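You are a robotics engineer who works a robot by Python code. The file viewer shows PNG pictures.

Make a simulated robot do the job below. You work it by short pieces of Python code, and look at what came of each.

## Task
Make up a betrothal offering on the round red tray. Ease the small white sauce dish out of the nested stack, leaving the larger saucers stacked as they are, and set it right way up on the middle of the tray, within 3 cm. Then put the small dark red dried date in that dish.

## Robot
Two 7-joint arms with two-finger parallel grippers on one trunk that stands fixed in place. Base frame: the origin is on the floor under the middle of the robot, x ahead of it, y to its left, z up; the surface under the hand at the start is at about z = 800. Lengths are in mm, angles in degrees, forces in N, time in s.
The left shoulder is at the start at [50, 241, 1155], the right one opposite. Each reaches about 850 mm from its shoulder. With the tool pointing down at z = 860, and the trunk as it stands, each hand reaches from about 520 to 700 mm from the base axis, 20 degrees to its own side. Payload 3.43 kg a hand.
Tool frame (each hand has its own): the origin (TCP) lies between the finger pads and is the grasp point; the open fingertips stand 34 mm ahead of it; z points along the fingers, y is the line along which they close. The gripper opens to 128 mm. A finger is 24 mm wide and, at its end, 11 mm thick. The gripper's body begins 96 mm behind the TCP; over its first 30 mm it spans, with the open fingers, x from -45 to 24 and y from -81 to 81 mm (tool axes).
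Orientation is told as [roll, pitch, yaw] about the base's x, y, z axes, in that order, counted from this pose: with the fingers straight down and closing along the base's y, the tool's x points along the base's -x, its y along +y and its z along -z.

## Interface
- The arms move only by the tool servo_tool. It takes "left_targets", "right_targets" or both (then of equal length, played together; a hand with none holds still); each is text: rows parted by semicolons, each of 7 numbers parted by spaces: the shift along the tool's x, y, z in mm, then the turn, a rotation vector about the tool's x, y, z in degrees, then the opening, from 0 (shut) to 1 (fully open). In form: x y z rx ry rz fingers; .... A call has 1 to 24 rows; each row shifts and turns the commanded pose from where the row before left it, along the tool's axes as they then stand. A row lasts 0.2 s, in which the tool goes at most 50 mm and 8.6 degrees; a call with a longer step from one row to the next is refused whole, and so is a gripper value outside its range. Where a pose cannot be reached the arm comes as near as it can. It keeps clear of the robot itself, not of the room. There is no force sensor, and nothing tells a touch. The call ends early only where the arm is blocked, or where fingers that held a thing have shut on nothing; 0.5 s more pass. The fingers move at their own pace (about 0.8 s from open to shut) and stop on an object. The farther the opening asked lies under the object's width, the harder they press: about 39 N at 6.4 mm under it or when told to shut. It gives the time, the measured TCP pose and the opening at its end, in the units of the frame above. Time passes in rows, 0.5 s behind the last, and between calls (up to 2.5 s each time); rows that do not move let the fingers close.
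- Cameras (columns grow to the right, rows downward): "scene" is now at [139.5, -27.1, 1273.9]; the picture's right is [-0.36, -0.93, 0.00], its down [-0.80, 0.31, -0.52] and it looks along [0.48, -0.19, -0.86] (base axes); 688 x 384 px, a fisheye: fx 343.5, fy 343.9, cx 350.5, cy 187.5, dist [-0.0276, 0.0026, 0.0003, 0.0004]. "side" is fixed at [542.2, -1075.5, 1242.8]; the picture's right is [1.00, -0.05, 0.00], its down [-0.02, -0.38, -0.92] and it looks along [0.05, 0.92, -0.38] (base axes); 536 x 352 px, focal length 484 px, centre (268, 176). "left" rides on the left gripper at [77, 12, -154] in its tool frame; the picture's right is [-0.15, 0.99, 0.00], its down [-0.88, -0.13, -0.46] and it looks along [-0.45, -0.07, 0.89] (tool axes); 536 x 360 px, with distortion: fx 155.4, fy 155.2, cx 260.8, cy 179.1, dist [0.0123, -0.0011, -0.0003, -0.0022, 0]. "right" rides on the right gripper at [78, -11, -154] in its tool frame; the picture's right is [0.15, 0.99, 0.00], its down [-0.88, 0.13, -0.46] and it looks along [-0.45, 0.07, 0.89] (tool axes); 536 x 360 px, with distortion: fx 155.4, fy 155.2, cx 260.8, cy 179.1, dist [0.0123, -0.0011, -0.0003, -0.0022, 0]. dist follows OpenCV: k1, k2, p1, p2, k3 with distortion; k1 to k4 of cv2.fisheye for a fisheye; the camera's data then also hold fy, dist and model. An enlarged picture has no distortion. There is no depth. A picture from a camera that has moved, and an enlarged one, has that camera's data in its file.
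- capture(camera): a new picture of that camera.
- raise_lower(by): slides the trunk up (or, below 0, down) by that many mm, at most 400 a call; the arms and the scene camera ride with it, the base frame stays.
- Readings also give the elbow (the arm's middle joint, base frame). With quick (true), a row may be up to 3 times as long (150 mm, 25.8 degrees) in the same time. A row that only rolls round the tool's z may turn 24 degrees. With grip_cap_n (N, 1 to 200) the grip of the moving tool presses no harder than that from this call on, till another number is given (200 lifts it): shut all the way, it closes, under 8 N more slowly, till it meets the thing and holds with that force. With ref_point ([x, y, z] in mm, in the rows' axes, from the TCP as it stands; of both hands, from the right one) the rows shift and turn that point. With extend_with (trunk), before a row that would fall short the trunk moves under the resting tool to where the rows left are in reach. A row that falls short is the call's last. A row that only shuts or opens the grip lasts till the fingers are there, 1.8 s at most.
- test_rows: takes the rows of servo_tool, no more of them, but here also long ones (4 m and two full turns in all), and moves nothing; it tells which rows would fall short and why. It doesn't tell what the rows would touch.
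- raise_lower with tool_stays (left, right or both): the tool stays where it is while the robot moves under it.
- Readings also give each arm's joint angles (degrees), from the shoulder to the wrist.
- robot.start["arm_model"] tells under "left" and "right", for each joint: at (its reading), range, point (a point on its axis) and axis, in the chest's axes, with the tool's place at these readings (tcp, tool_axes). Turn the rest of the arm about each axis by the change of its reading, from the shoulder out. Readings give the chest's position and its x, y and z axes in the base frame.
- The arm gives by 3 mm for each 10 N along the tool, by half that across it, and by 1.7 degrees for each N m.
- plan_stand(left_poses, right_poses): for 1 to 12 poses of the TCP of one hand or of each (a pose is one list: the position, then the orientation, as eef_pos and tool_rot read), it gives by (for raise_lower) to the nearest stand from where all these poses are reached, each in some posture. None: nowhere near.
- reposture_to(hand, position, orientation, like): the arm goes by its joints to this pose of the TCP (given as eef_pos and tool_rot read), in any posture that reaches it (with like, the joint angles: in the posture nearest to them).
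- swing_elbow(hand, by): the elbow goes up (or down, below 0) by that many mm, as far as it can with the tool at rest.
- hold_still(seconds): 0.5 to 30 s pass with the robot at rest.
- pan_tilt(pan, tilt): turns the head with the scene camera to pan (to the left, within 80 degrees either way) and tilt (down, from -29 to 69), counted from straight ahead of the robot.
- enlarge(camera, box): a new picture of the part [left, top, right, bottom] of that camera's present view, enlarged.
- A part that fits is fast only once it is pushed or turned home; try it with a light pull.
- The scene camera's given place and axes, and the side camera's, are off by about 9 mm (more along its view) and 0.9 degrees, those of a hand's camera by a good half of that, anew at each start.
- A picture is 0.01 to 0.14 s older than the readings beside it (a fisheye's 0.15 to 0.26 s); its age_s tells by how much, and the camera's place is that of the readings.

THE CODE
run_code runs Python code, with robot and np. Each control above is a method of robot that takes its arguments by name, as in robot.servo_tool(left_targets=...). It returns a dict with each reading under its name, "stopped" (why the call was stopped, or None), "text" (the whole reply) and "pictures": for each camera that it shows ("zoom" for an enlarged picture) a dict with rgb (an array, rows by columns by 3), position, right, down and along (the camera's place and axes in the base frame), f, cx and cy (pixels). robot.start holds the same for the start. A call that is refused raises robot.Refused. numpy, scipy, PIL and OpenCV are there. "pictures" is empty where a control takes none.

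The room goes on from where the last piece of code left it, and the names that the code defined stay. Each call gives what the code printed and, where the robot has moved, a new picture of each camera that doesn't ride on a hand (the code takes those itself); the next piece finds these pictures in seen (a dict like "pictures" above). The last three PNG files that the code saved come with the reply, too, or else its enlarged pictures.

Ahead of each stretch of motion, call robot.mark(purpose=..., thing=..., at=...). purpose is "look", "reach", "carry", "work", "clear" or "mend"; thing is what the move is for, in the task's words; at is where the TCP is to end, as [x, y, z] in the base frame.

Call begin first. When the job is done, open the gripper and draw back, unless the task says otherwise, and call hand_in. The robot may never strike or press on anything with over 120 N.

Request:
begin()

```text
The code runs in /workdir/runs/start0.
t: 0.0
left_eef_pos: [432.4, -83.6, 1066.3]
left_tool_rot: [0.0, -0.1, 0.1]
left_finger_gap: 128.0
left_joint angles: [108.5, -4.0, -86.4, 70.0, -73.3, 98.2, -104.1]
left_elbow: [343.1, 201.1, 1250.7]
right_eef_pos: [331.8, -418.9, 1153.0]
right_tool_rot: [-0.1, 0.0, 0.2]
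right_finger_gap: 128.0
right_joint angles: [1.8, 115.2, 23.8, 104.3, -57.9, 106.0, -156.1]
right_elbow: [62.5, -519.3, 1295.1]
trunk travel left (down, up): [-326.0, 75.0]
chest position: [0.0, -0.1, 1155.7]
chest axes: [[1.0, 0.0, 0.0], [0.0, 1.0, 0.0], [0.0, 0.0, 1.0]]
head pan, tilt: [-21.3, 58.9]
at 0 s; pictures: scene, side
```

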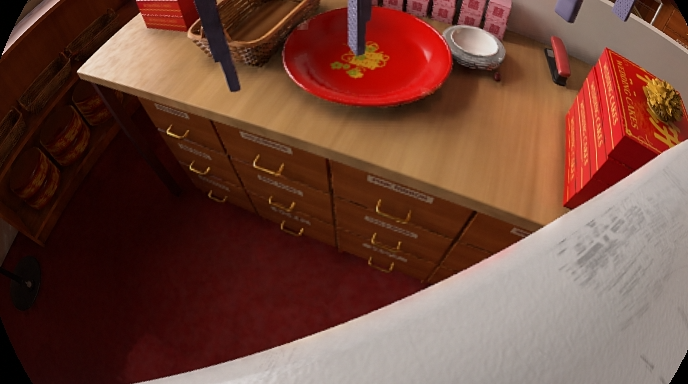

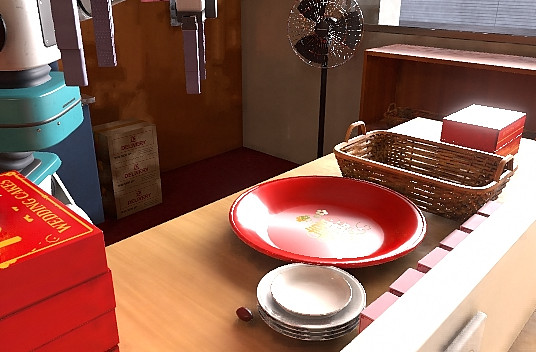

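```python
from PIL import Image
import cv2
print(robot.start.keys())
print(robot.start['arm_model'])
def save(p,name,s=1):
    im=Image.fromarray(np.asarray(p['rgb']).astype(np.uint8))
    if s!=1: im=im.resize((int(im.width*s),int(im.height*s)),Image.LANCZOS)
    im.save(name)
def info(p): return {k:v for k,v in p.items() if k!='rgb'}
z1=robot.enlarge(camera='side',box=[220,245,380,352])['pictures']['zoom']
z2=robot.enlarge(camera='scene',box=[420,10,540,95])['pictures']['zoom']
r0=robot.capture(camera='right')['pictures']['right']
l0=robot.capture(camera='left')['pictures']['left']
for p in (z1,z2,r0,l0): print(info(p),np.shape(p['rgb']))
save(z1,'z1.png');save(z2,'z2.png');save(r0,'r0.png',2)
```

```text
dict_keys(['stopped', 'text', 't', 'left_eef_pos', 'left_tool_rot', 'left_finger_gap', 'left_joint angles', 'left_elbow', 'right_eef_pos', 'right_tool_rot', 'right_finger_gap', 'right_joint angles', 'right_elbow', 'trunk travel left (down, up)', 'chest position', 'chest axes', 'head pan, tilt', 'pictures', 'arm_model'])
{'left': {'at': [108.51, -3.98, -86.4, 70.02, -73.28, 98.22, -104.13], 'range': [[-66.0, 170.0], [-23.0, 147.0], [-147.0, 147.0], [2.0, 144.0], [-164.0, 164.0], [-115.0, 115.0], [-172.0, 172.0]], 'point': [[50.0, 176.8, 0.0], [50.0, 241.2, 0.0], [138.0, 234.7, 29.5], [341.5, 199.7, 98.9], [383.2, 113.1, 118.4], [432.8, -82.6, 147.7], [432.8, -82.6, 92.7]], 'axis': [[0.0, -1.0, 0.0], [-0.3175, 0.0, 0.9482], [-0.946, 0.0694, -0.3168], [0.3128, -0.0626, -0.9478], [-0.2429, 0.9594, -0.1435], [0.9694, 0.2454, 0.0001], [-0.0003, 0.0004, 1.0]], 'slides': [False, False, False, False, False, False, False], 'tcp': [432.8, -82.7, -88.3], 'tool_axes': [[-1.0, -0.0014, -0.0003], [-0.0014, 1.0, -0.0004], [0.0003, -0.0004, -1.0]]}, 'right': {'at': [1.79, 115.25, 23.8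, 104.27, -57.92, 106.02, -156.13], 'range': [[-66.0, 170.0], [-23.0, 147.0], [-147.0, 147.0], [2.0, 144.0], [-164.0, 164.0], [-115.0, 115.0], [-172.0, 172.0]], 'point': [[50.0, -176.7, 0.0], [50.0, -241.1, 0.0], [48.8, -325.3, 39.6], [63.9, -518.1, 140.0], [152.5, -497.4, 176.7], [331.7, -417.9, 233.1], [331.7, -417.9, 178.1]], 'axis': [[0.0, -1.0, 0.0], [-0.9995, 0.0, -0.0313], [-0.0133, -0.9045, 0.4263], [-0.4292, 0.3902, 0.8146], [0.8786, 0.3897, 0.2762], [-0.4056, 0.9141, 0.0004], [0.0001, 0.0005, -1.0]], 'slides': [False, False, False, False, False, False, False], 'tcp': [331.7, -417.8, -2.9], 'tool_axes': [[-1.0, -0.001, -0.0001], [-0.001, 1.0, 0.0005], [0.0001, 0.0005, -1.0]]}}
{'position': array([  542.2, -1075.5,  1242.8]), 'right': array([ 0.9988, -0.0497,  0.    ]), 'down': array([-0.0191, -0.384 , -0.9231]), 'along': array([ 0.0459,  0.922 , -0.3845]), 'f': 1590.8, 'cx': 162.7, 'cy': -227.0, 'age_s': 0.036} (352, 536, 3)
{'position': array([ 139.5,  -27.1, 1273.9]), 'right': array([-0.3629, -0.9318,  0.    ]), 'down': array([-0.7977,  0.3107, -0.5168]), 'along': array([ 0.4816, -0.1875, -0.8561]), 'f': 1394.8, 'cx': -294.3, 'cy': 998.8, 'age_s': 0.184} (688, 688, 3)
{'position': array([ 254.5, -428.8, 1306.8]), 'right': array([-0.1457,  0.9894,  0.001 ]), 'down': array([0.8811, 0.1293, 0.4548]), 'along': array([ 0.4498,  0.0671, -0.8906]), 'f': 155.4, 'cx': 260.8, 'cy': 179.1, 'fy': 155.2, 'dist': array([ 0.0123, -0.0011, -0.0003, -0.0022,  0.    ]), 'model': 'radial', 'age_s': 0.028} (360, 536, 3)
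{'position': array([ 354.9,  -70.3, 1220.7]), 'right': array([ 1.436e-01,  9.896e-01, -7.000e-04]), 'down': array([ 0.8805, -0.1275,  0.4567]), 'along': array([ 0.4518, -0.0661, -0.8897]), 'f': 155.4, 'cx': 260.8, 'cy': 179.1, 'fy': 155.2, 'dist': array([ 0.0123, -0.0011, -0.0003, -0.0022,  0.    ]), 'model': 'radial', 'age_s': 0.04} (360, 536, 3)
at 0 s; pictures: z1.png, z2.png, r0.png
```

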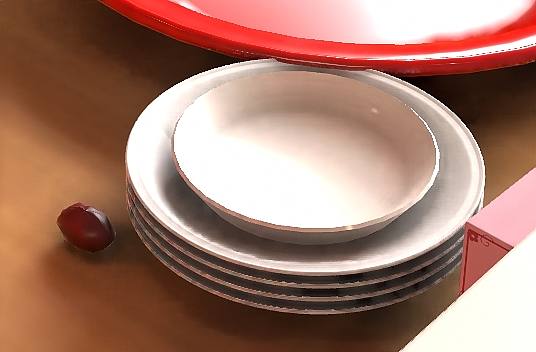

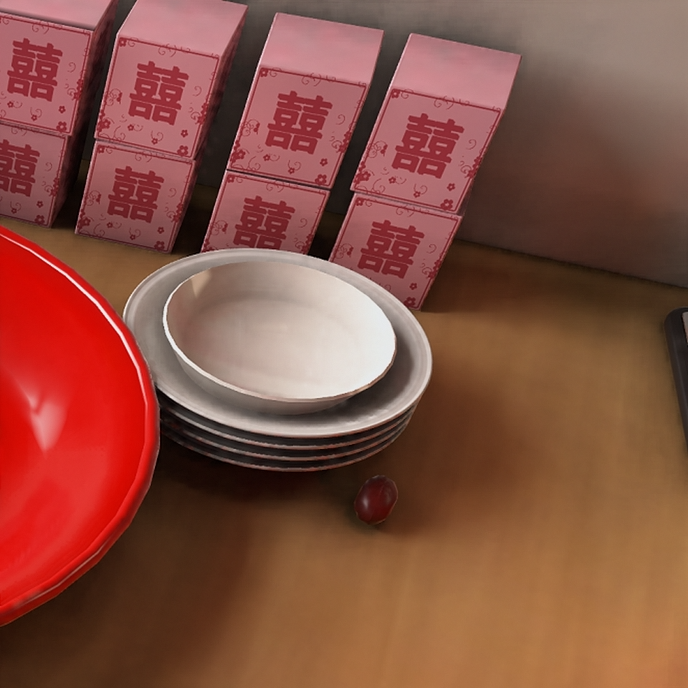

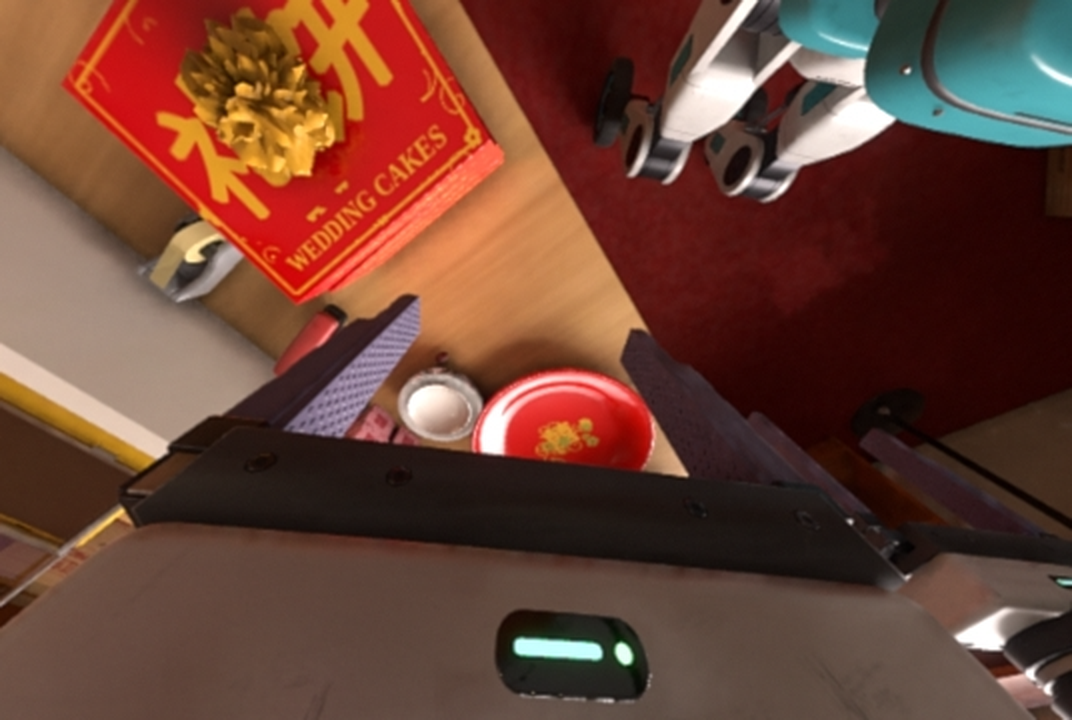

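```python
save(l0,'l0.png',2)
z3=robot.enlarge(camera='scene',box=[270,0,465,120])['pictures']['zoom']
z4=robot.enlarge(camera='side',box=[215,150,445,300])['pictures']['zoom']
save(z3,'z3.png');save(z4,'z4.png',2)
for p in (z3,z4): print(info(p),np.shape(p['rgb']))
print(info(robot.start['pictures']['scene']))
def ray(p,u,v):
    fx=p['f'];fy=p.get('fy',fx)
    K=np.array([[fx,0,p['cx']],[0,fy,p['cy']],[0,0,1.]])
    pt=np.array([[[u,v]]],float)
    if 'dist' in p and p.get('model')=='radial': x,y=cv2.undistortPoints(pt,K,np.array(p['dist']))[0,0]
    elif 'dist' in p: x,y=cv2.fisheye.undistortPoints(pt,K,np.array(p['dist'],float))[0,0]
    else: x,y=(u-p['cx'])/fx,(v-p['cy'])/fy
    d=x*np.array(p['right'])+y*np.array(p['down'])+np.array(p['along'])
    return np.array(p['position'],float),d/np.linalg.norm(d)
def onz(p,u,v,z):
    o,d=ray(p,u,v);return o+d*(z-o[2])/d[2]
def tri(*obs):
    A=np.zeros((3,3));b=np.zeros(3);rs=[ray(*o) for o in obs]
    for o,d in rs:
        M=np.eye(3)-np.outer(d,d);A+=M;b+=M@o
    X=np.linalg.solve(A,b)
    return X,[np.linalg.norm(np.cross(X-o,d)) for o,d in rs]
def proj(p,X):
    X=np.atleast_2d(np.array(X,float))-np.array(p['position'])
    C=np.stack([X@np.array(p['right']),X@np.array(p['down']),X@np.array(p['along'])],1)
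    fx=p['f'];fy=p.get('fy',fx)
    K=np.array([[fx,0,p['cx']],[0,fy,p['cy']],[0,0,1.]])
    if 'dist' in p and p.get('model')=='radial': return cv2.projectPoints(C,np.zeros(3),np.zeros(3),K,np.array(p['dist']))[0][:,0]
    if 'dist' in p: return cv2.fisheye.projectPoints(C[None],np.zeros(3),np.zeros(3),K,np.array(p['dist'],float))[0][0]
    return C[:,:2]/C[:,2:]*[fx,fy]+[p['cx'],p['cy']]
np.set_printoptions(precision=1,suppress=True)
print('date',tri((z1,86,227),(z2,376,500)))
print('dish',tri((z1,306,150),(z2,279.5,330)))
print('date',tri((z1,86,227),(z2,376,500),(r0,220.5,180)))
```

```text
{'position': array([ 139.5,  -27.1, 1273.9]), 'right': array([-0.3629, -0.9318,  0.    ]), 'down': array([-0.7977,  0.3107, -0.5168]), 'along': array([ 0.4816, -0.1875, -0.8561]), 'f': 1037.7, 'cx': 279.9, 'cy': 781.0, 'age_s': 0.184} (688, 688, 3)
{'position': array([  542.2, -1075.5,  1242.8]), 'right': array([ 0.9988, -0.0497,  0.    ]), 'down': array([-0.0191, -0.384 , -0.9231]), 'along': array([ 0.0459,  0.922 , -0.3845]), 'f': 1126.9, 'cx': 123.5, 'cy': 61.8, 'age_s': 0.036} (352, 536, 3)
{'position': array([ 139.5,  -27.1, 1273.9]), 'right': array([-0.3629, -0.9318,  0.    ]), 'down': array([-0.7977,  0.3107, -0.5168]), 'along': array([ 0.4816, -0.1875, -0.8561]), 'f': 343.5, 'cx': 350.5, 'cy': 187.5, 'fy': 343.9, 'dist': array([-0.0276,  0.0026,  0.0003,  0.0004]), 'model': 'fisheye', 'age_s': 0.184}
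date (array([ 539.9, -536. ,  815.9]), [np.float64(3.2093543574018417), np.float64(3.2093543574020083)])
dish (array([ 632.7, -529.2,  848. ]), [np.float64(5.071819587457914), np.float64(5.071819587457865)])
date (array([ 536.2, -534.2,  813.7]), [np.float64(1.3609452158119932), np.float64(7.048666489346811), np.float64(7.264762210964632)])
at 0 s; pictures: l0.png, z3.png, z4.png
```

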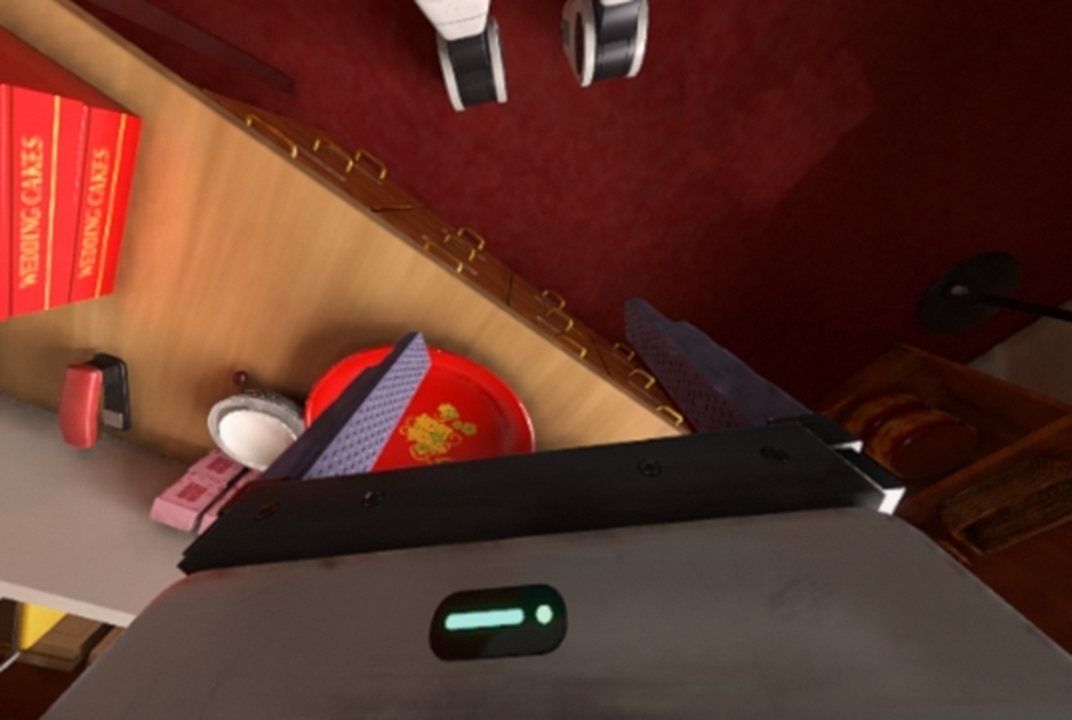

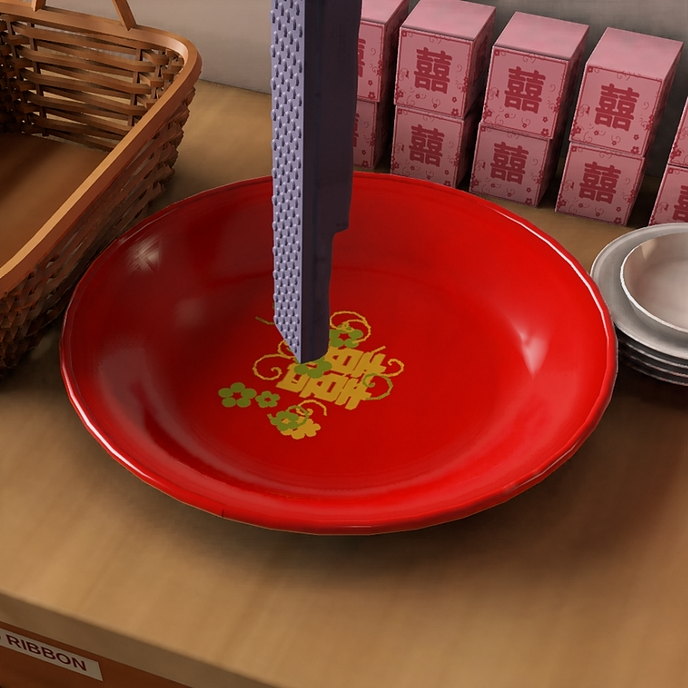

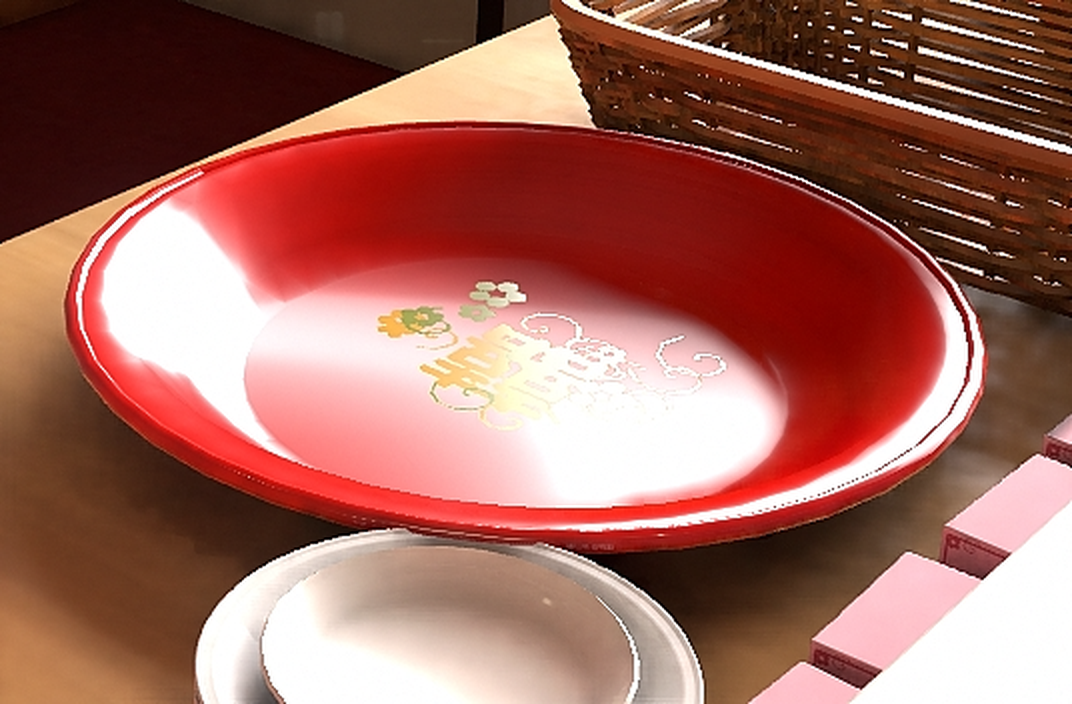

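```python
zr=robot.enlarge(camera='right',box=[180,165,270,225])['pictures']['zoom']
zr2=robot.enlarge(camera='right',box=[230,170,335,240])['pictures']['zoom']
zl=robot.enlarge(camera='left',box=[80,180,170,240])['pictures']['zoom']
zl2=robot.enlarge(camera='left',box=[145,160,275,245])['pictures']['zoom']
for p in (zr,zr2,zl,zl2): print(info(p),np.shape(p['rgb']))
save(zr,'zr.png',2);save(zr2,'zr2.png',2);save(zl,'zl.png',2)
```

```text
{'position': array([ 254.5, -428.8, 1306.8]), 'right': array([-0.1,  1. ,  0. ]), 'down': array([0.9, 0.1, 0.5]), 'along': array([ 0.4,  0.1, -0.9]), 'f': 924.4, 'cx': 479.3, 'cy': 83.8, 'age_s': 0.028} (357, 536, 3)
{'position': array([ 254.5, -428.8, 1306.8]), 'right': array([-0.1,  1. ,  0. ]), 'down': array([0.9, 0.1, 0.5]), 'along': array([ 0.4,  0.1, -0.9]), 'f': 793.1, 'cx': 156.8, 'cy': 46.5, 'age_s': 0.028} (357, 536, 3)
{'position': array([ 354.9,  -70.3, 1220.7]), 'right': array([ 0.1,  1. , -0. ]), 'down': array([ 0.9, -0.1,  0.5]), 'along': array([ 0.5, -0.1, -0.9]), 'f': 930.7, 'cx': 1067.3, 'cy': -5.4, 'age_s': 0.04} (357, 536, 3)
{'position': array([ 354.9,  -70.3, 1220.7]), 'right': array([ 0.1,  1. , -0. ]), 'down': array([ 0.9, -0.1,  0.5]), 'along': array([ 0.5, -0.1, -0.9]), 'f': 646.8, 'cx': 476.6, 'cy': 81.2, 'age_s': 0.04} (357, 536, 3)
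at 0 s; pictures: zr.png, zr2.png, zl.png
```

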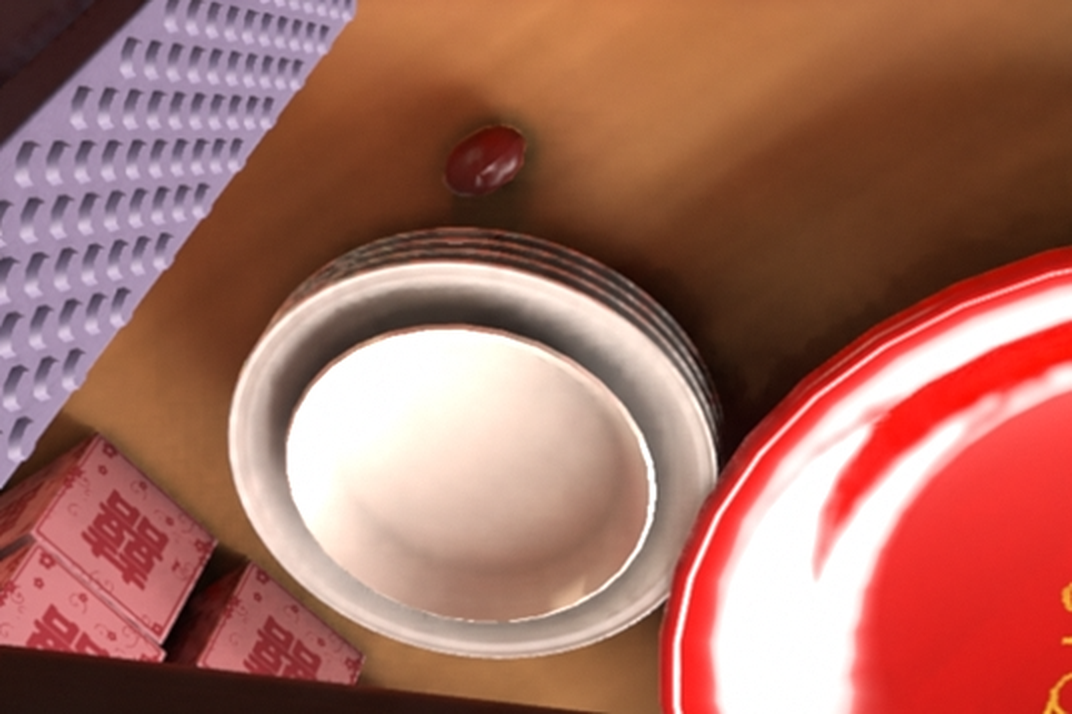

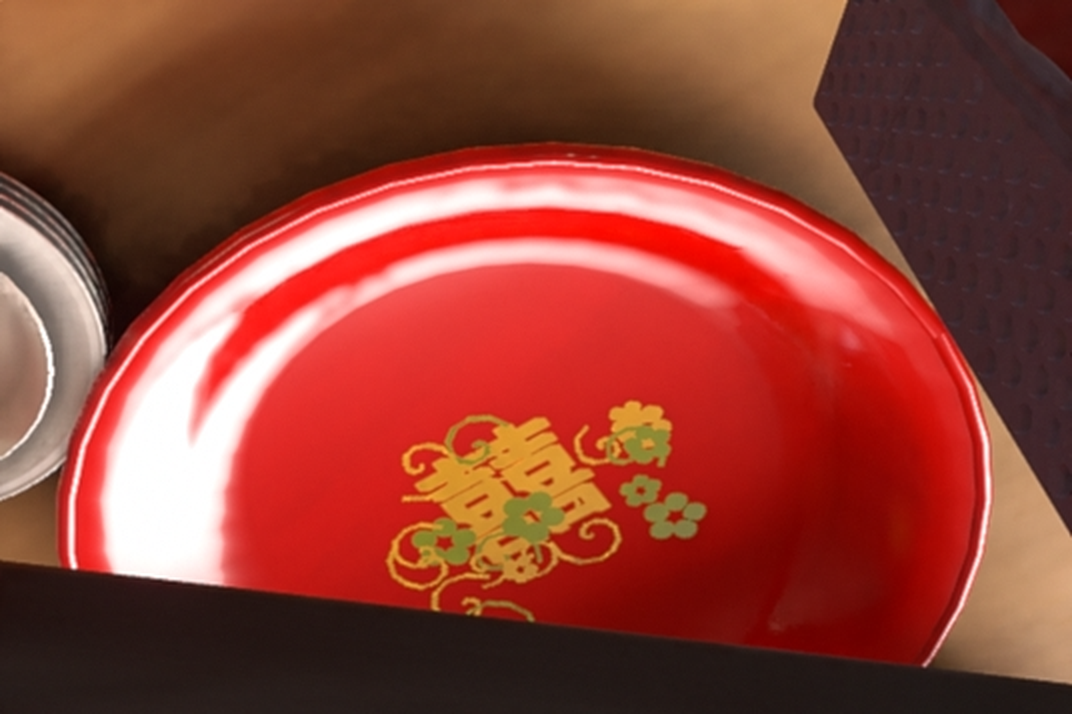

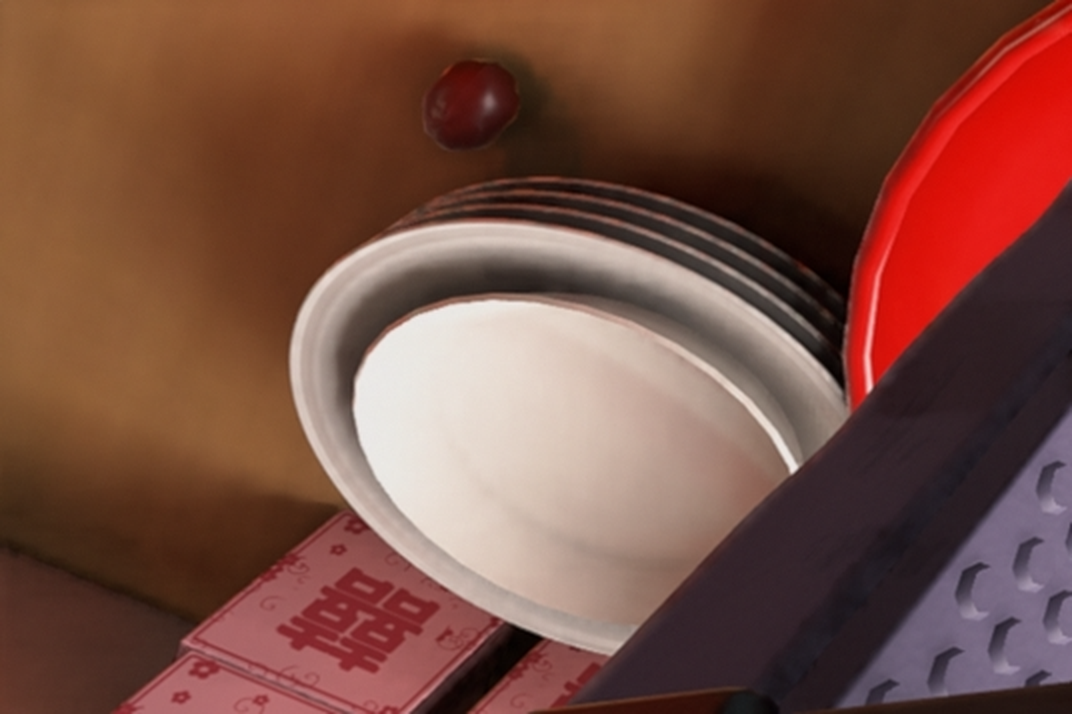

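```python
save(zl2,'zl2.png',2);save(z1,'z1b.png',2);save(z2,'z2b.png',2)
```

```text
at 0 s; pictures: zl2.png, z1b.png, z2b.png
```

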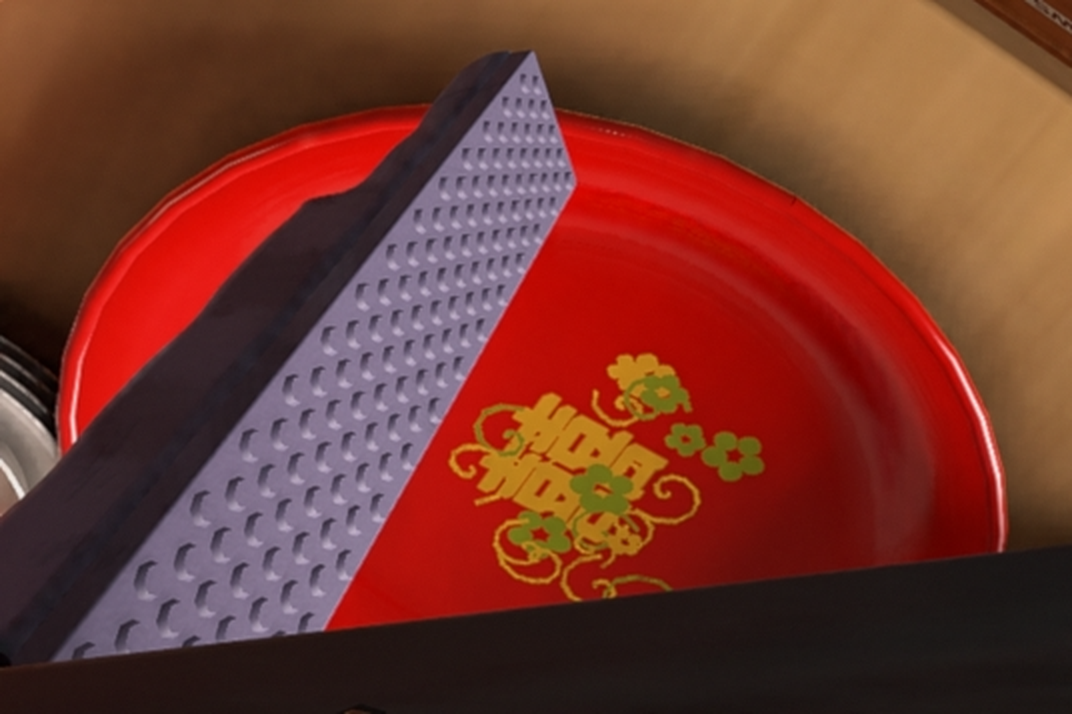

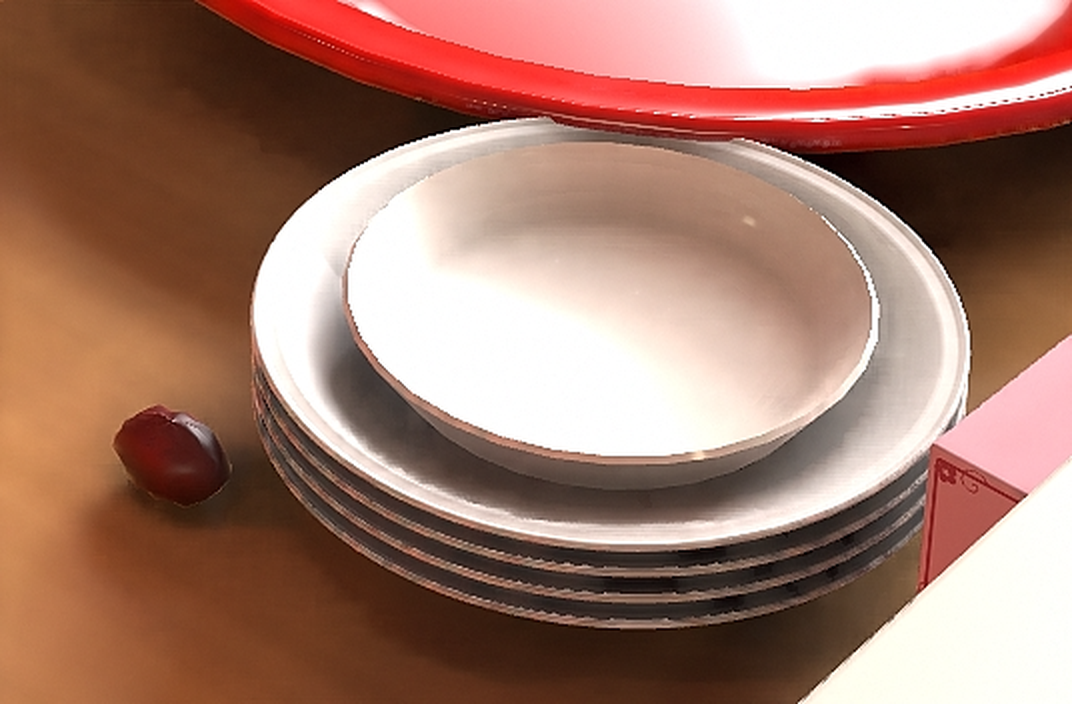

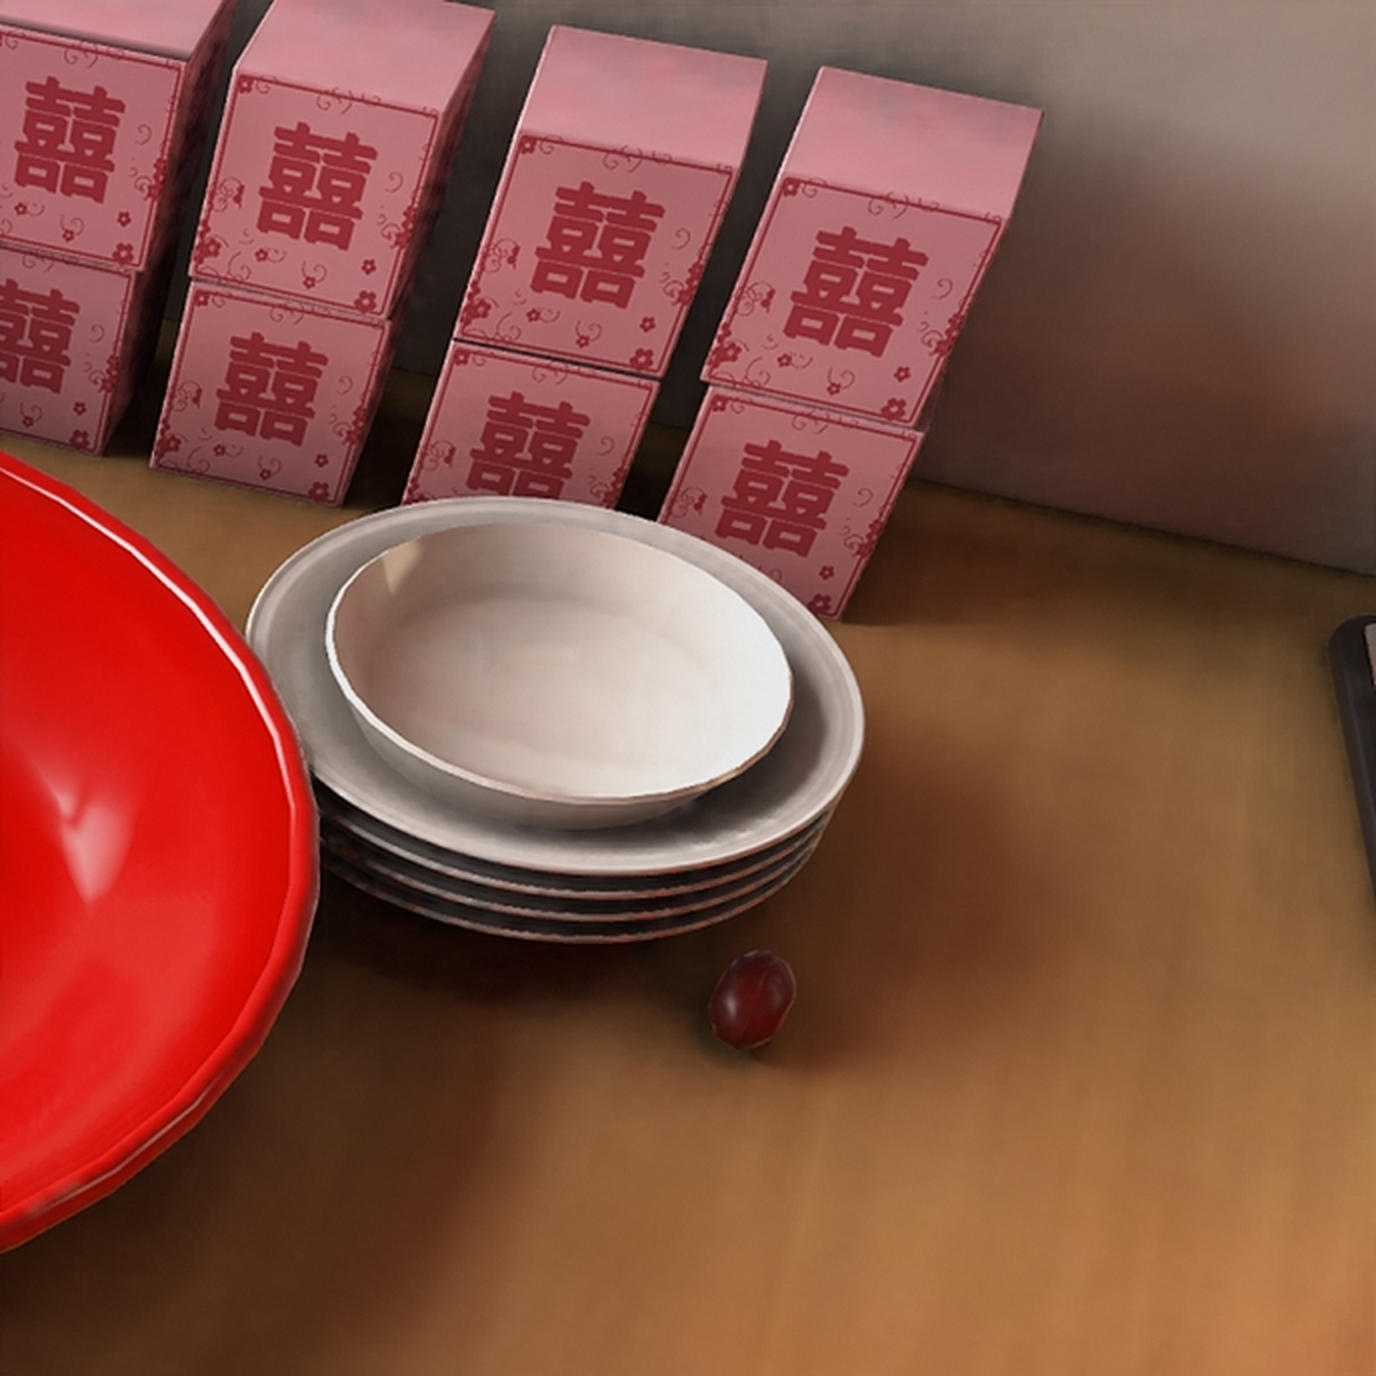

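```python
from scipy.optimize import least_squares
from scipy.spatial.transform import Rotation as Rot
def h(L): return (np.array(L,float)-0.5)/2
pics={'z1':(z1,'side'),'z4':(z4,'side'),'z2':(z2,'scene'),'z3':(z3,'scene'),'zr':(zr,'right'),'zr2':(zr2,'right'),'zl':(zl,'left'),'zl2':(zl2,'left')}
circ={'dish':{'z1':h([(343,290),(360,235),(420,180),(500,150),(590,140),(700,153),(790,190),(850,245),(879,310),(860,370),(800,425),(720,452),(630,460),(520,447),(420,400),(360,340)]),
'z2':h([(326,640),(345,590),(410,540),(510,521),(620,535),(720,580),(775,635),(793,690),(775,742),(700,790),(600,803),(500,790),(400,750),(345,695)]),
'zr':h([(286,460),(300,395),(360,345),(450,324),(540,342),(620,400),(657,490),(635,555),(580,605),(500,623),(400,602),(320,540)]),
'zl':h([(353,400),(380,335),(440,300),(510,293),(600,310),(700,360),(770,420),(797,468),(620,625),(530,600),(440,545),(380,475)])},
'saucer':{'z1':h([(251,320),(275,235),(350,170),(450,130),(520,118),(800,160),(900,220),(955,290),(970,350),(950,425),(850,505),(750,540),(640,550),(500,530),(380,480),(290,405)]),
'z2':h([(246,630),(290,555),(380,510),(500,495),(620,512),(720,550),(810,612),(865,720),(830,810),(740,860),(620,875),(500,862),(400,828),(320,780)]),
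'zr':h([(229,440),(250,355),(320,290),(430,259),(550,280),(650,345),(710,430),(717,475),(660,605),(590,645),(500,658),(400,640),(300,585),(245,510)]),
'zl':h([(290,360),(320,280),(400,230),(490,219),(600,235),(700,280),(790,345),(845,400),(600,652),(500,620),(400,555),(330,475)])},
'tray':{'z3':np.array([(60,350),(75,290),(130,230),(200,193),(265,177),(380,173),(460,190),(540,228),(595,285),(617,360),(595,430),(540,482),(460,518),(360,535),(260,527),(170,495),(100,443),(70,395)],float),
'z4':h([(65,305),(100,230),(200,165),(330,132),(470,121),(620,132),(780,170),(900,228),(970,300),(988,365),(960,435),(880,495),(760,535),(620,552),(350,527),(220,480),(120,415),(75,350)]),
'zr2':h([(57,520),(90,395),(180,275),(300,195),(430,155),(560,141),(700,160),(830,220),(930,300),(985,400),(993,490),(970,590),(935,660)]),
'zl2':h([(58,420),(80,310),(150,205),(260,140),(400,105),(600,115),(720,155),(830,220),(930,315),(990,420),(1008,520)])}}
pts={'f1':{'z3':(237,395),'z4':h((498,293)),'zr2':h((675,516)),'zl2':h((733,456))},
'f2':{'z3':(267,399),'z4':h((477,313)),'zr2':h((641,491)),'zl2':h((686,439))},
'f3':{'z3':(285,420),'z4':h((423,318)),'zr2':h((647,444)),'zl2':h((662,394))},
'f4':{'z3':(345,336),'zr2':h((445,541)),'zl2':h((540,534))},
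'date':{'z1':h((172,455)),'z2':h((752,1000)),'zr':h((485,160)),'zl':h((470,104))},
'boxtop':{'z1':h((932,444)),'z2':h((1008,218))},
'boxbot':{'z2':h((840,620)),'zr':h((97,433)),'zl':h((342,512))}}
cams=['side','scene','right','left']
sig={'side':(6,0.6),'scene':(6,0.6),'right':(3,0.35),'left':(3,0.35)}
def corr(p,c):
    A=np.stack([p['right'],p['down'],p['along']],1)
    B=A@Rot.from_rotvec(np.radians(c[3:])).as_matrix()
    q=dict(p);q['position']=np.array(p['position'])+A@c[:3];q['right'],q['down'],q['along']=B.T
    return q
c0={'dish':[632,-529,848,55],'saucer':[632,-529,838,75],'tray':[660,-300,850,170]}
known=[]
def bundle(verbose=True):
    cn=list(circ);pn=list(pts)
    x0=np.concatenate([np.zeros(24)]+[c0[k] for k in cn]+[tri(*[(pics[n][0],*uv) for n,uv in pts[k].items()])[0] for k in pn])
    def un(x):
        C={c:x[6*i:6*i+6] for i,c in enumerate(cams)}
        K={k:x[24+4*i:28+4*i] for i,k in enumerate(cn)};o=24+4*len(cn)
        P={k:x[o+3*i:o+3*i+3] for i,k in enumerate(pn)}
        return C,K,P
    def res(x,det=False):
        C,K,P=un(x);r={}
        Q={n:corr(p,C[c]) for n,(p,c) in pics.items()}
        for c in cams: r[c]=np.r_[C[c][:3]/sig[c][0],C[c][3:]/sig[c][1]]
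        for k in cn:
            for n,uvs in circ[k].items():
                e=[]
                for uv in uvs:
                    o,d=ray(Q[n],*uv);X=o+d*(K[k][2]-o[2])/d[2];v=X[:2]-K[k][:2];rr=np.linalg.norm(v);v=v/rr
                    s=abs(d[2])/np.hypot(d[2],d[:2]@v)
                    e.append((rr-K[k][3])*s/(2.0 if k=='tray' else 0.6))
                r[k+n]=np.array(e)
        for k in pn:
            for n,uv in pts[k].items():
                r[k+n]=(proj(Q[n],P[k])[0]-uv)*((P[k]-Q[n]['position'])@Q[n]['along'])/Q[n]['f']/0.6
        for i,(n,X,uv,s) in enumerate(known):
            r['known%d'%i+n]=(proj(Q[n],X)[0]-uv)*((X-Q[n]['position'])@Q[n]['along'])/Q[n]['f']/s
        return r if det else np.concatenate(list(r.values()))
    s=least_squares(res,x0,loss='soft_l1')
    C,K,P=un(s.x)
    if verbose:
        with np.printoptions(precision=2):
            for D in (C,K,P):
                for k,v in D.items(): print(k,v)
        print({k:round(float(np.sqrt(np.mean(v**2))),1) for k,v in res(s.x,True).items()})
    return C,K,P
C,K,P=bundle()
zs=robot.enlarge(camera='side',box=[50,20,220,110])['pictures']['zoom']
zsr=robot.enlarge(camera='scene',box=[545,0,650,40])['pictures']['zoom']
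zrf=robot.enlarge(camera='right',box=[180,130,340,200])['pictures']['zoom']
save(zs,'zs.png',2);save(zsr,'zsr.png',1);save(zrf,'zrf.png',2)
```

```text
side [-5.33 -4.1  -3.45 -0.11 -0.6  -0.57]
scene [ 2.34  1.45  1.77 -0.82  0.12  0.53]
right [ 0.36  1.34  3.08 -0.06  0.11 -0.65]
left [ 0.03 -0.26 -1.15  0.57 -0.49  0.22]
dish [ 618.52 -522.44  845.79   55.89]
saucer [ 618.71 -522.96  840.9    74.79]
tray [ 674.81 -282.16  839.42  179.37]
f1 [ 678.23 -213.02  805.61]
f2 [ 667.26 -230.08  805.35]
f3 [ 643.87 -233.77  805.33]
f4 [ 706.55 -303.32  805.63]
date [ 526.32 -530.48  811.48]
boxtop [ 655.18 -649.63  905.87]
boxbot [ 653.47 -654.61  802.04]
{'side': 0.8, 'scene': 0.7, 'right': 0.9, 'left': 0.9, 'dishz1': 0.4, 'dishz2': 0.7, 'dishzr': 0.7, 'dishzl': 0.4, 'saucerz1': 0.7, 'saucerz2': 0.6, 'saucerzr': 0.6, 'saucerzl': 0.8, 'trayz3': 0.3, 'trayz4': 0.4, 'trayzr2': 0.4, 'trayzl2': 0.2, 'f1z3': 0.1, 'f1z4': 0.3, 'f1zr2': 0.2, 'f1zl2': 0.2, 'f2z3': 0.1, 'f2z4': 0.3, 'f2zr2': 0.4, 'f2zl2': 0.2, 'f3z3': 0.4, 'f3z4': 0.3, 'f3zr2': 0.1, 'f3zl2': 0.3, 'f4z3': 0.4, 'f4zr2': 0.3, 'f4zl2': 0.4, 'datez1': 0.2, 'datez2': 0.4, 'datezr': 0.3, 'datezl': 0.2, 'boxtopz1': 0.2, 'boxtopz2': 0.2, 'boxbotz2': 0.5, 'boxbotzr': 0.1, 'boxbotzl': 0.6}
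at 0 s; pictures: zs.png, zsr.png, zrf.png
```

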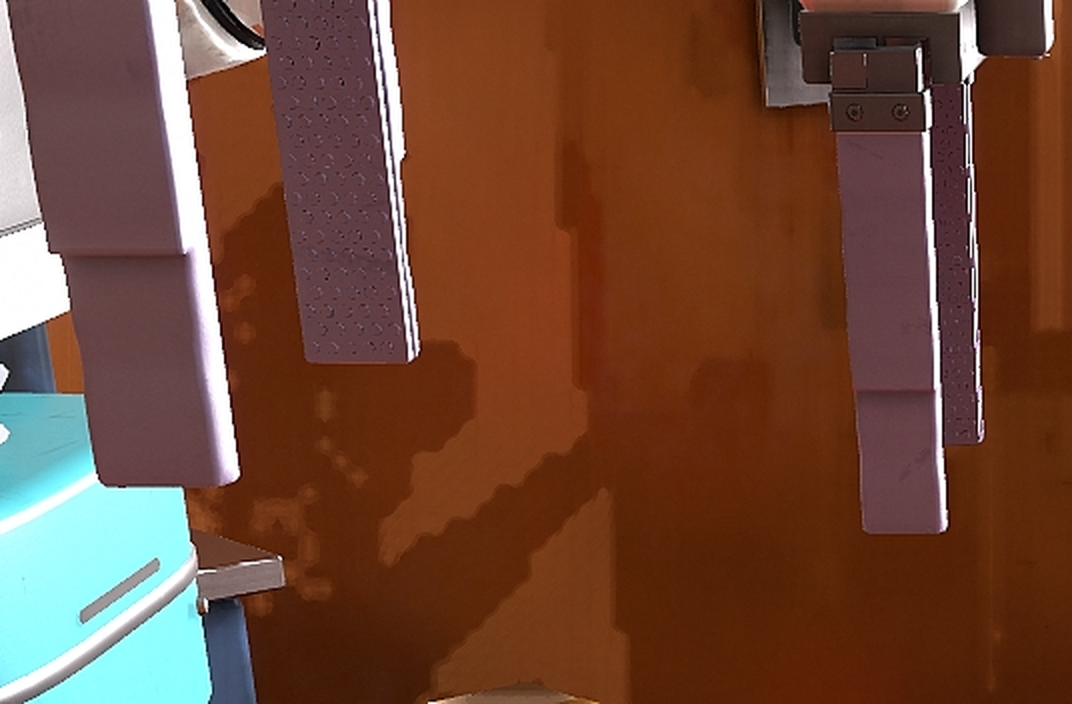

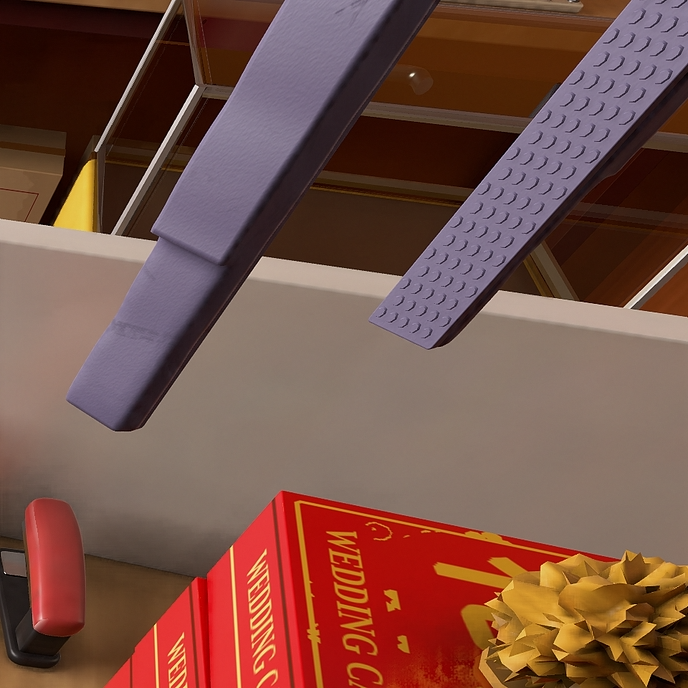

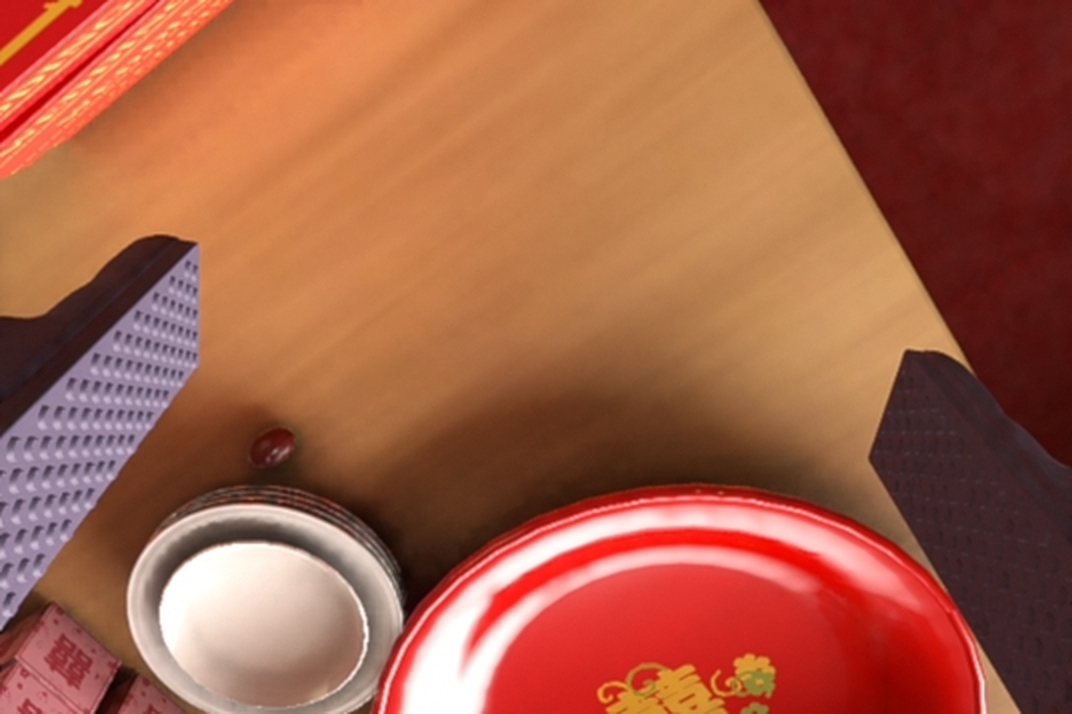

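```python
R0=np.diag([-1.,1,-1])
def Rof(rpy): return Rot.from_euler('xyz',rpy,degrees=True).as_matrix()@R0
def rpyof(R): return Rot.from_matrix(R@R0.T).as_euler('xyz',degrees=True)
st=robot.start
def toolpt(rd,hand,v): return np.array(rd[hand+'_eef_pos'])+Rof(rd[hand+'_tool_rot'])@np.array(v,float)
pics.update({'zs':(zs,'side'),'zsr':(zsr,'scene'),'zrf':(zrf,'right')})
w=11.0
known=[('zrf',toolpt(st,'right',[w,-64,34]),h((198,243)),1),('zrf',toolpt(st,'right',[-w,-64,34]),h((199,365)),1),
('zrf',toolpt(st,'right',[w,64,34]),h((906,349)),1),('zrf',toolpt(st,'right',[-w,64,34]),h((869,460)),1),
('zsr',toolpt(st,'right',[-w,-64,34]),np.array((369,321)),1.5),('zsr',toolpt(st,'right',[w,-64,34]),np.array((430,350)),1.5),
('zs',toolpt(st,'right',[w,64,34]),h((306,362)),1.5),('zs',toolpt(st,'right',[-w,64,34]),h((409,362)),1.5),
('zl2',toolpt(st,'left',[w,-64,34]),h((533,50)),1),('zl2',toolpt(st,'left',[-w,-64,34]),h((577,182)),1),
('z3',toolpt(st,'left',[-w,-64,34]),np.array((274,321)),1.5),('z3',toolpt(st,'left',[w,-64,34]),np.array((299,364)),1.5)]
for n,X,uv,s in known: print(n,proj(corr(pics[n][0],C[pics[n][1]]),X)[0],proj(pics[n][0],X)[0],uv)
C,K,P=bundle()
```

```text
zrf [ 94.5 126.9] [ 98.3 134.7] [ 98.8 121.2]
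zrf [ 94.4 182.3] [ 98.6 188.9] [ 99.2 182.2]
zrf [434.1 177.2] [433.1 180.1] [452.8 174.2]
zrf [417.9 227.8] [417.7 230. ] [434.2 229.8]
zsr [352.4 331.2] [353.3 365.1] [369 321]
zsr [408.5 359.4] [409.  393.3] [430 350]
zs [164.  186.1] [128.6 182.6] [152.8 180.8]
zs [212. 186.] [177.1 182.2] [204.2 180.8]
zl2 [270.8  34. ] [263.6  25.4] [266.2  24.8]
zl2 [290.2  94.9] [283.2  87. ] [288.2  90.8]
z3 [272.4 329. ] [285.2 352.7] [274 321]
z3 [295.7 366.7] [308.1 390.2] [299 364]
side [-0.92 -1.   -6.01 -0.21 -0.56 -0.41]
scene [ 1.74  1.31  7.32 -0.75  0.13  0.53]
right [-4.1   0.69  9.44 -0.27  0.27 -0.72]
left [-0.65  1.56  3.35  0.57 -0.42  0.22]
dish [ 623.17 -524.53  840.93   56.03]
saucer [ 623.38 -525.03  836.01   74.97]
tray [ 679.92 -283.77  834.22  180.01]
f1 [ 683.5  -214.36  800.19]
f2 [ 672.47 -231.5   799.96]
f3 [ 648.95 -235.23  799.96]
f4 [ 711.76 -304.91  800.45]
date [ 530.64 -532.47  806.67]
boxtop [ 659.95 -652.03  901.23]
boxbot [ 657.86 -656.24  797.64]
{'side': 0.6, 'scene': 0.8, 'right': 1.7, 'left': 1.0, 'dishz1': 0.4, 'dishz2': 0.7, 'dishzr': 0.7, 'dishzl': 0.4, 'saucerz1': 0.8, 'saucerz2': 0.6, 'saucerzr': 0.7, 'saucerzl': 0.8, 'trayz3': 0.4, 'trayz4': 0.4, 'trayzr2': 0.4, 'trayzl2': 0.2, 'f1z3': 0.1, 'f1z4': 0.3, 'f1zr2': 0.2, 'f1zl2': 0.1, 'f2z3': 0.0, 'f2z4': 0.2, 'f2zr2': 0.4, 'f2zl2': 0.2, 'f3z3': 0.3, 'f3z4': 0.2, 'f3zr2': 0.1, 'f3zl2': 0.3, 'f4z3': 0.4, 'f4zr2': 0.3, 'f4zl2': 0.5, 'datez1': 0.4, 'datez2': 0.3, 'datezr': 0.3, 'datezl': 0.2, 'boxtopz1': 0.2, 'boxtopz2': 0.2, 'boxbotz2': 0.5, 'boxbotzr': 0.1, 'boxbotzl': 0.5, 'known0zrf': 0.5, 'known1zrf': 0.4, 'known2zrf': 0.8, 'known3zrf': 0.7, 'known4zsr': 0.3, 'known5zsr': 0.3, 'known6zs': 0.5, 'known7zs': 0.7, 'known8zl2': 0.5, 'known9zl2': 0.4, 'known10z3': 0.6, 'known11z3': 0.3}
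at 0 s; pictures: none, as the robot has not moved
```

```python
def cc(p,c): return corr(p,C[c])
sc=cc(st['pictures']['scene'],'scene');sd=cc(st['pictures']['side'],'side');R_=cc(r0,'right');L_=cc(l0,'left')
X,e=tri((cc(zsr,'scene'),280,491),(R_,148,151));print('cake corner',X,e)
for uv in [(497,143),(65,80)]: print(onz(R_,uv[0]/2,uv[1]/2,X[2]))
print('side corner',onz(sd,103,233,X[2]))
print('bow',tri((sc,662,97),(R_,130,50)))
Z2=cc(z2,'scene')
print('wall foot',onz(Z2,460,240,798),onz(Z2,687,287,798))
print('box row',onz(Z2,75,233,798),onz(Z2,420,310,798))
Z1=cc(z1,'side')
cx,cy,cz,cr=K['saucer']
for v in (548,573,597,622,628):
    o,d=ray(Z1,320,v/2)
    from scipy.optimize import brentq
    t=brentq(lambda t:np.hypot(*(o+d*t)[:2]-[cx,cy])-cr,300,720);print(v,(o+d*t))
a=robot.enlarge(camera='side',box=[230,270,319,328])['pictures']['zoom']
b=robot.enlarge(camera='side',box=[290,270,379,328])['pictures']['zoom']
c=robot.enlarge(camera='scene',box=[440,22,510,84])['pictures']['zoom']
save(a,'a.png',2);save(b,'b.png',2);save(c,'c.png',1.5)
```

```text
cake corner [ 388.  -636.   999.4] [np.float64(1.498638664053237), np.float64(1.4986386640530793)]
[ 225.6 -457.4  999.4]
[ 240.8 -769.5  999.4]
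side corner [ 389.2 -640.4  999.4]
bow (array([ 236.8, -612.9, 1028.5]), [np.float64(5.274553077647746), np.float64(5.274553077647762)])
wall foot [ 702.4 -716.2  798. ] [ 618.6 -804.8  798. ]
box row [ 790.8 -516.2  798. ] [ 656.7 -655.3  798. ]
548 [ 620.3 -599.9  836.2]
573 [ 620.5 -599.9  830.3]
597 [ 620.7 -600.   824.5]
622 [ 621.  -600.   818.4]
628 [ 621.1 -600.   817. ]
at 0 s; pictures: a.png, b.png, c.png
```

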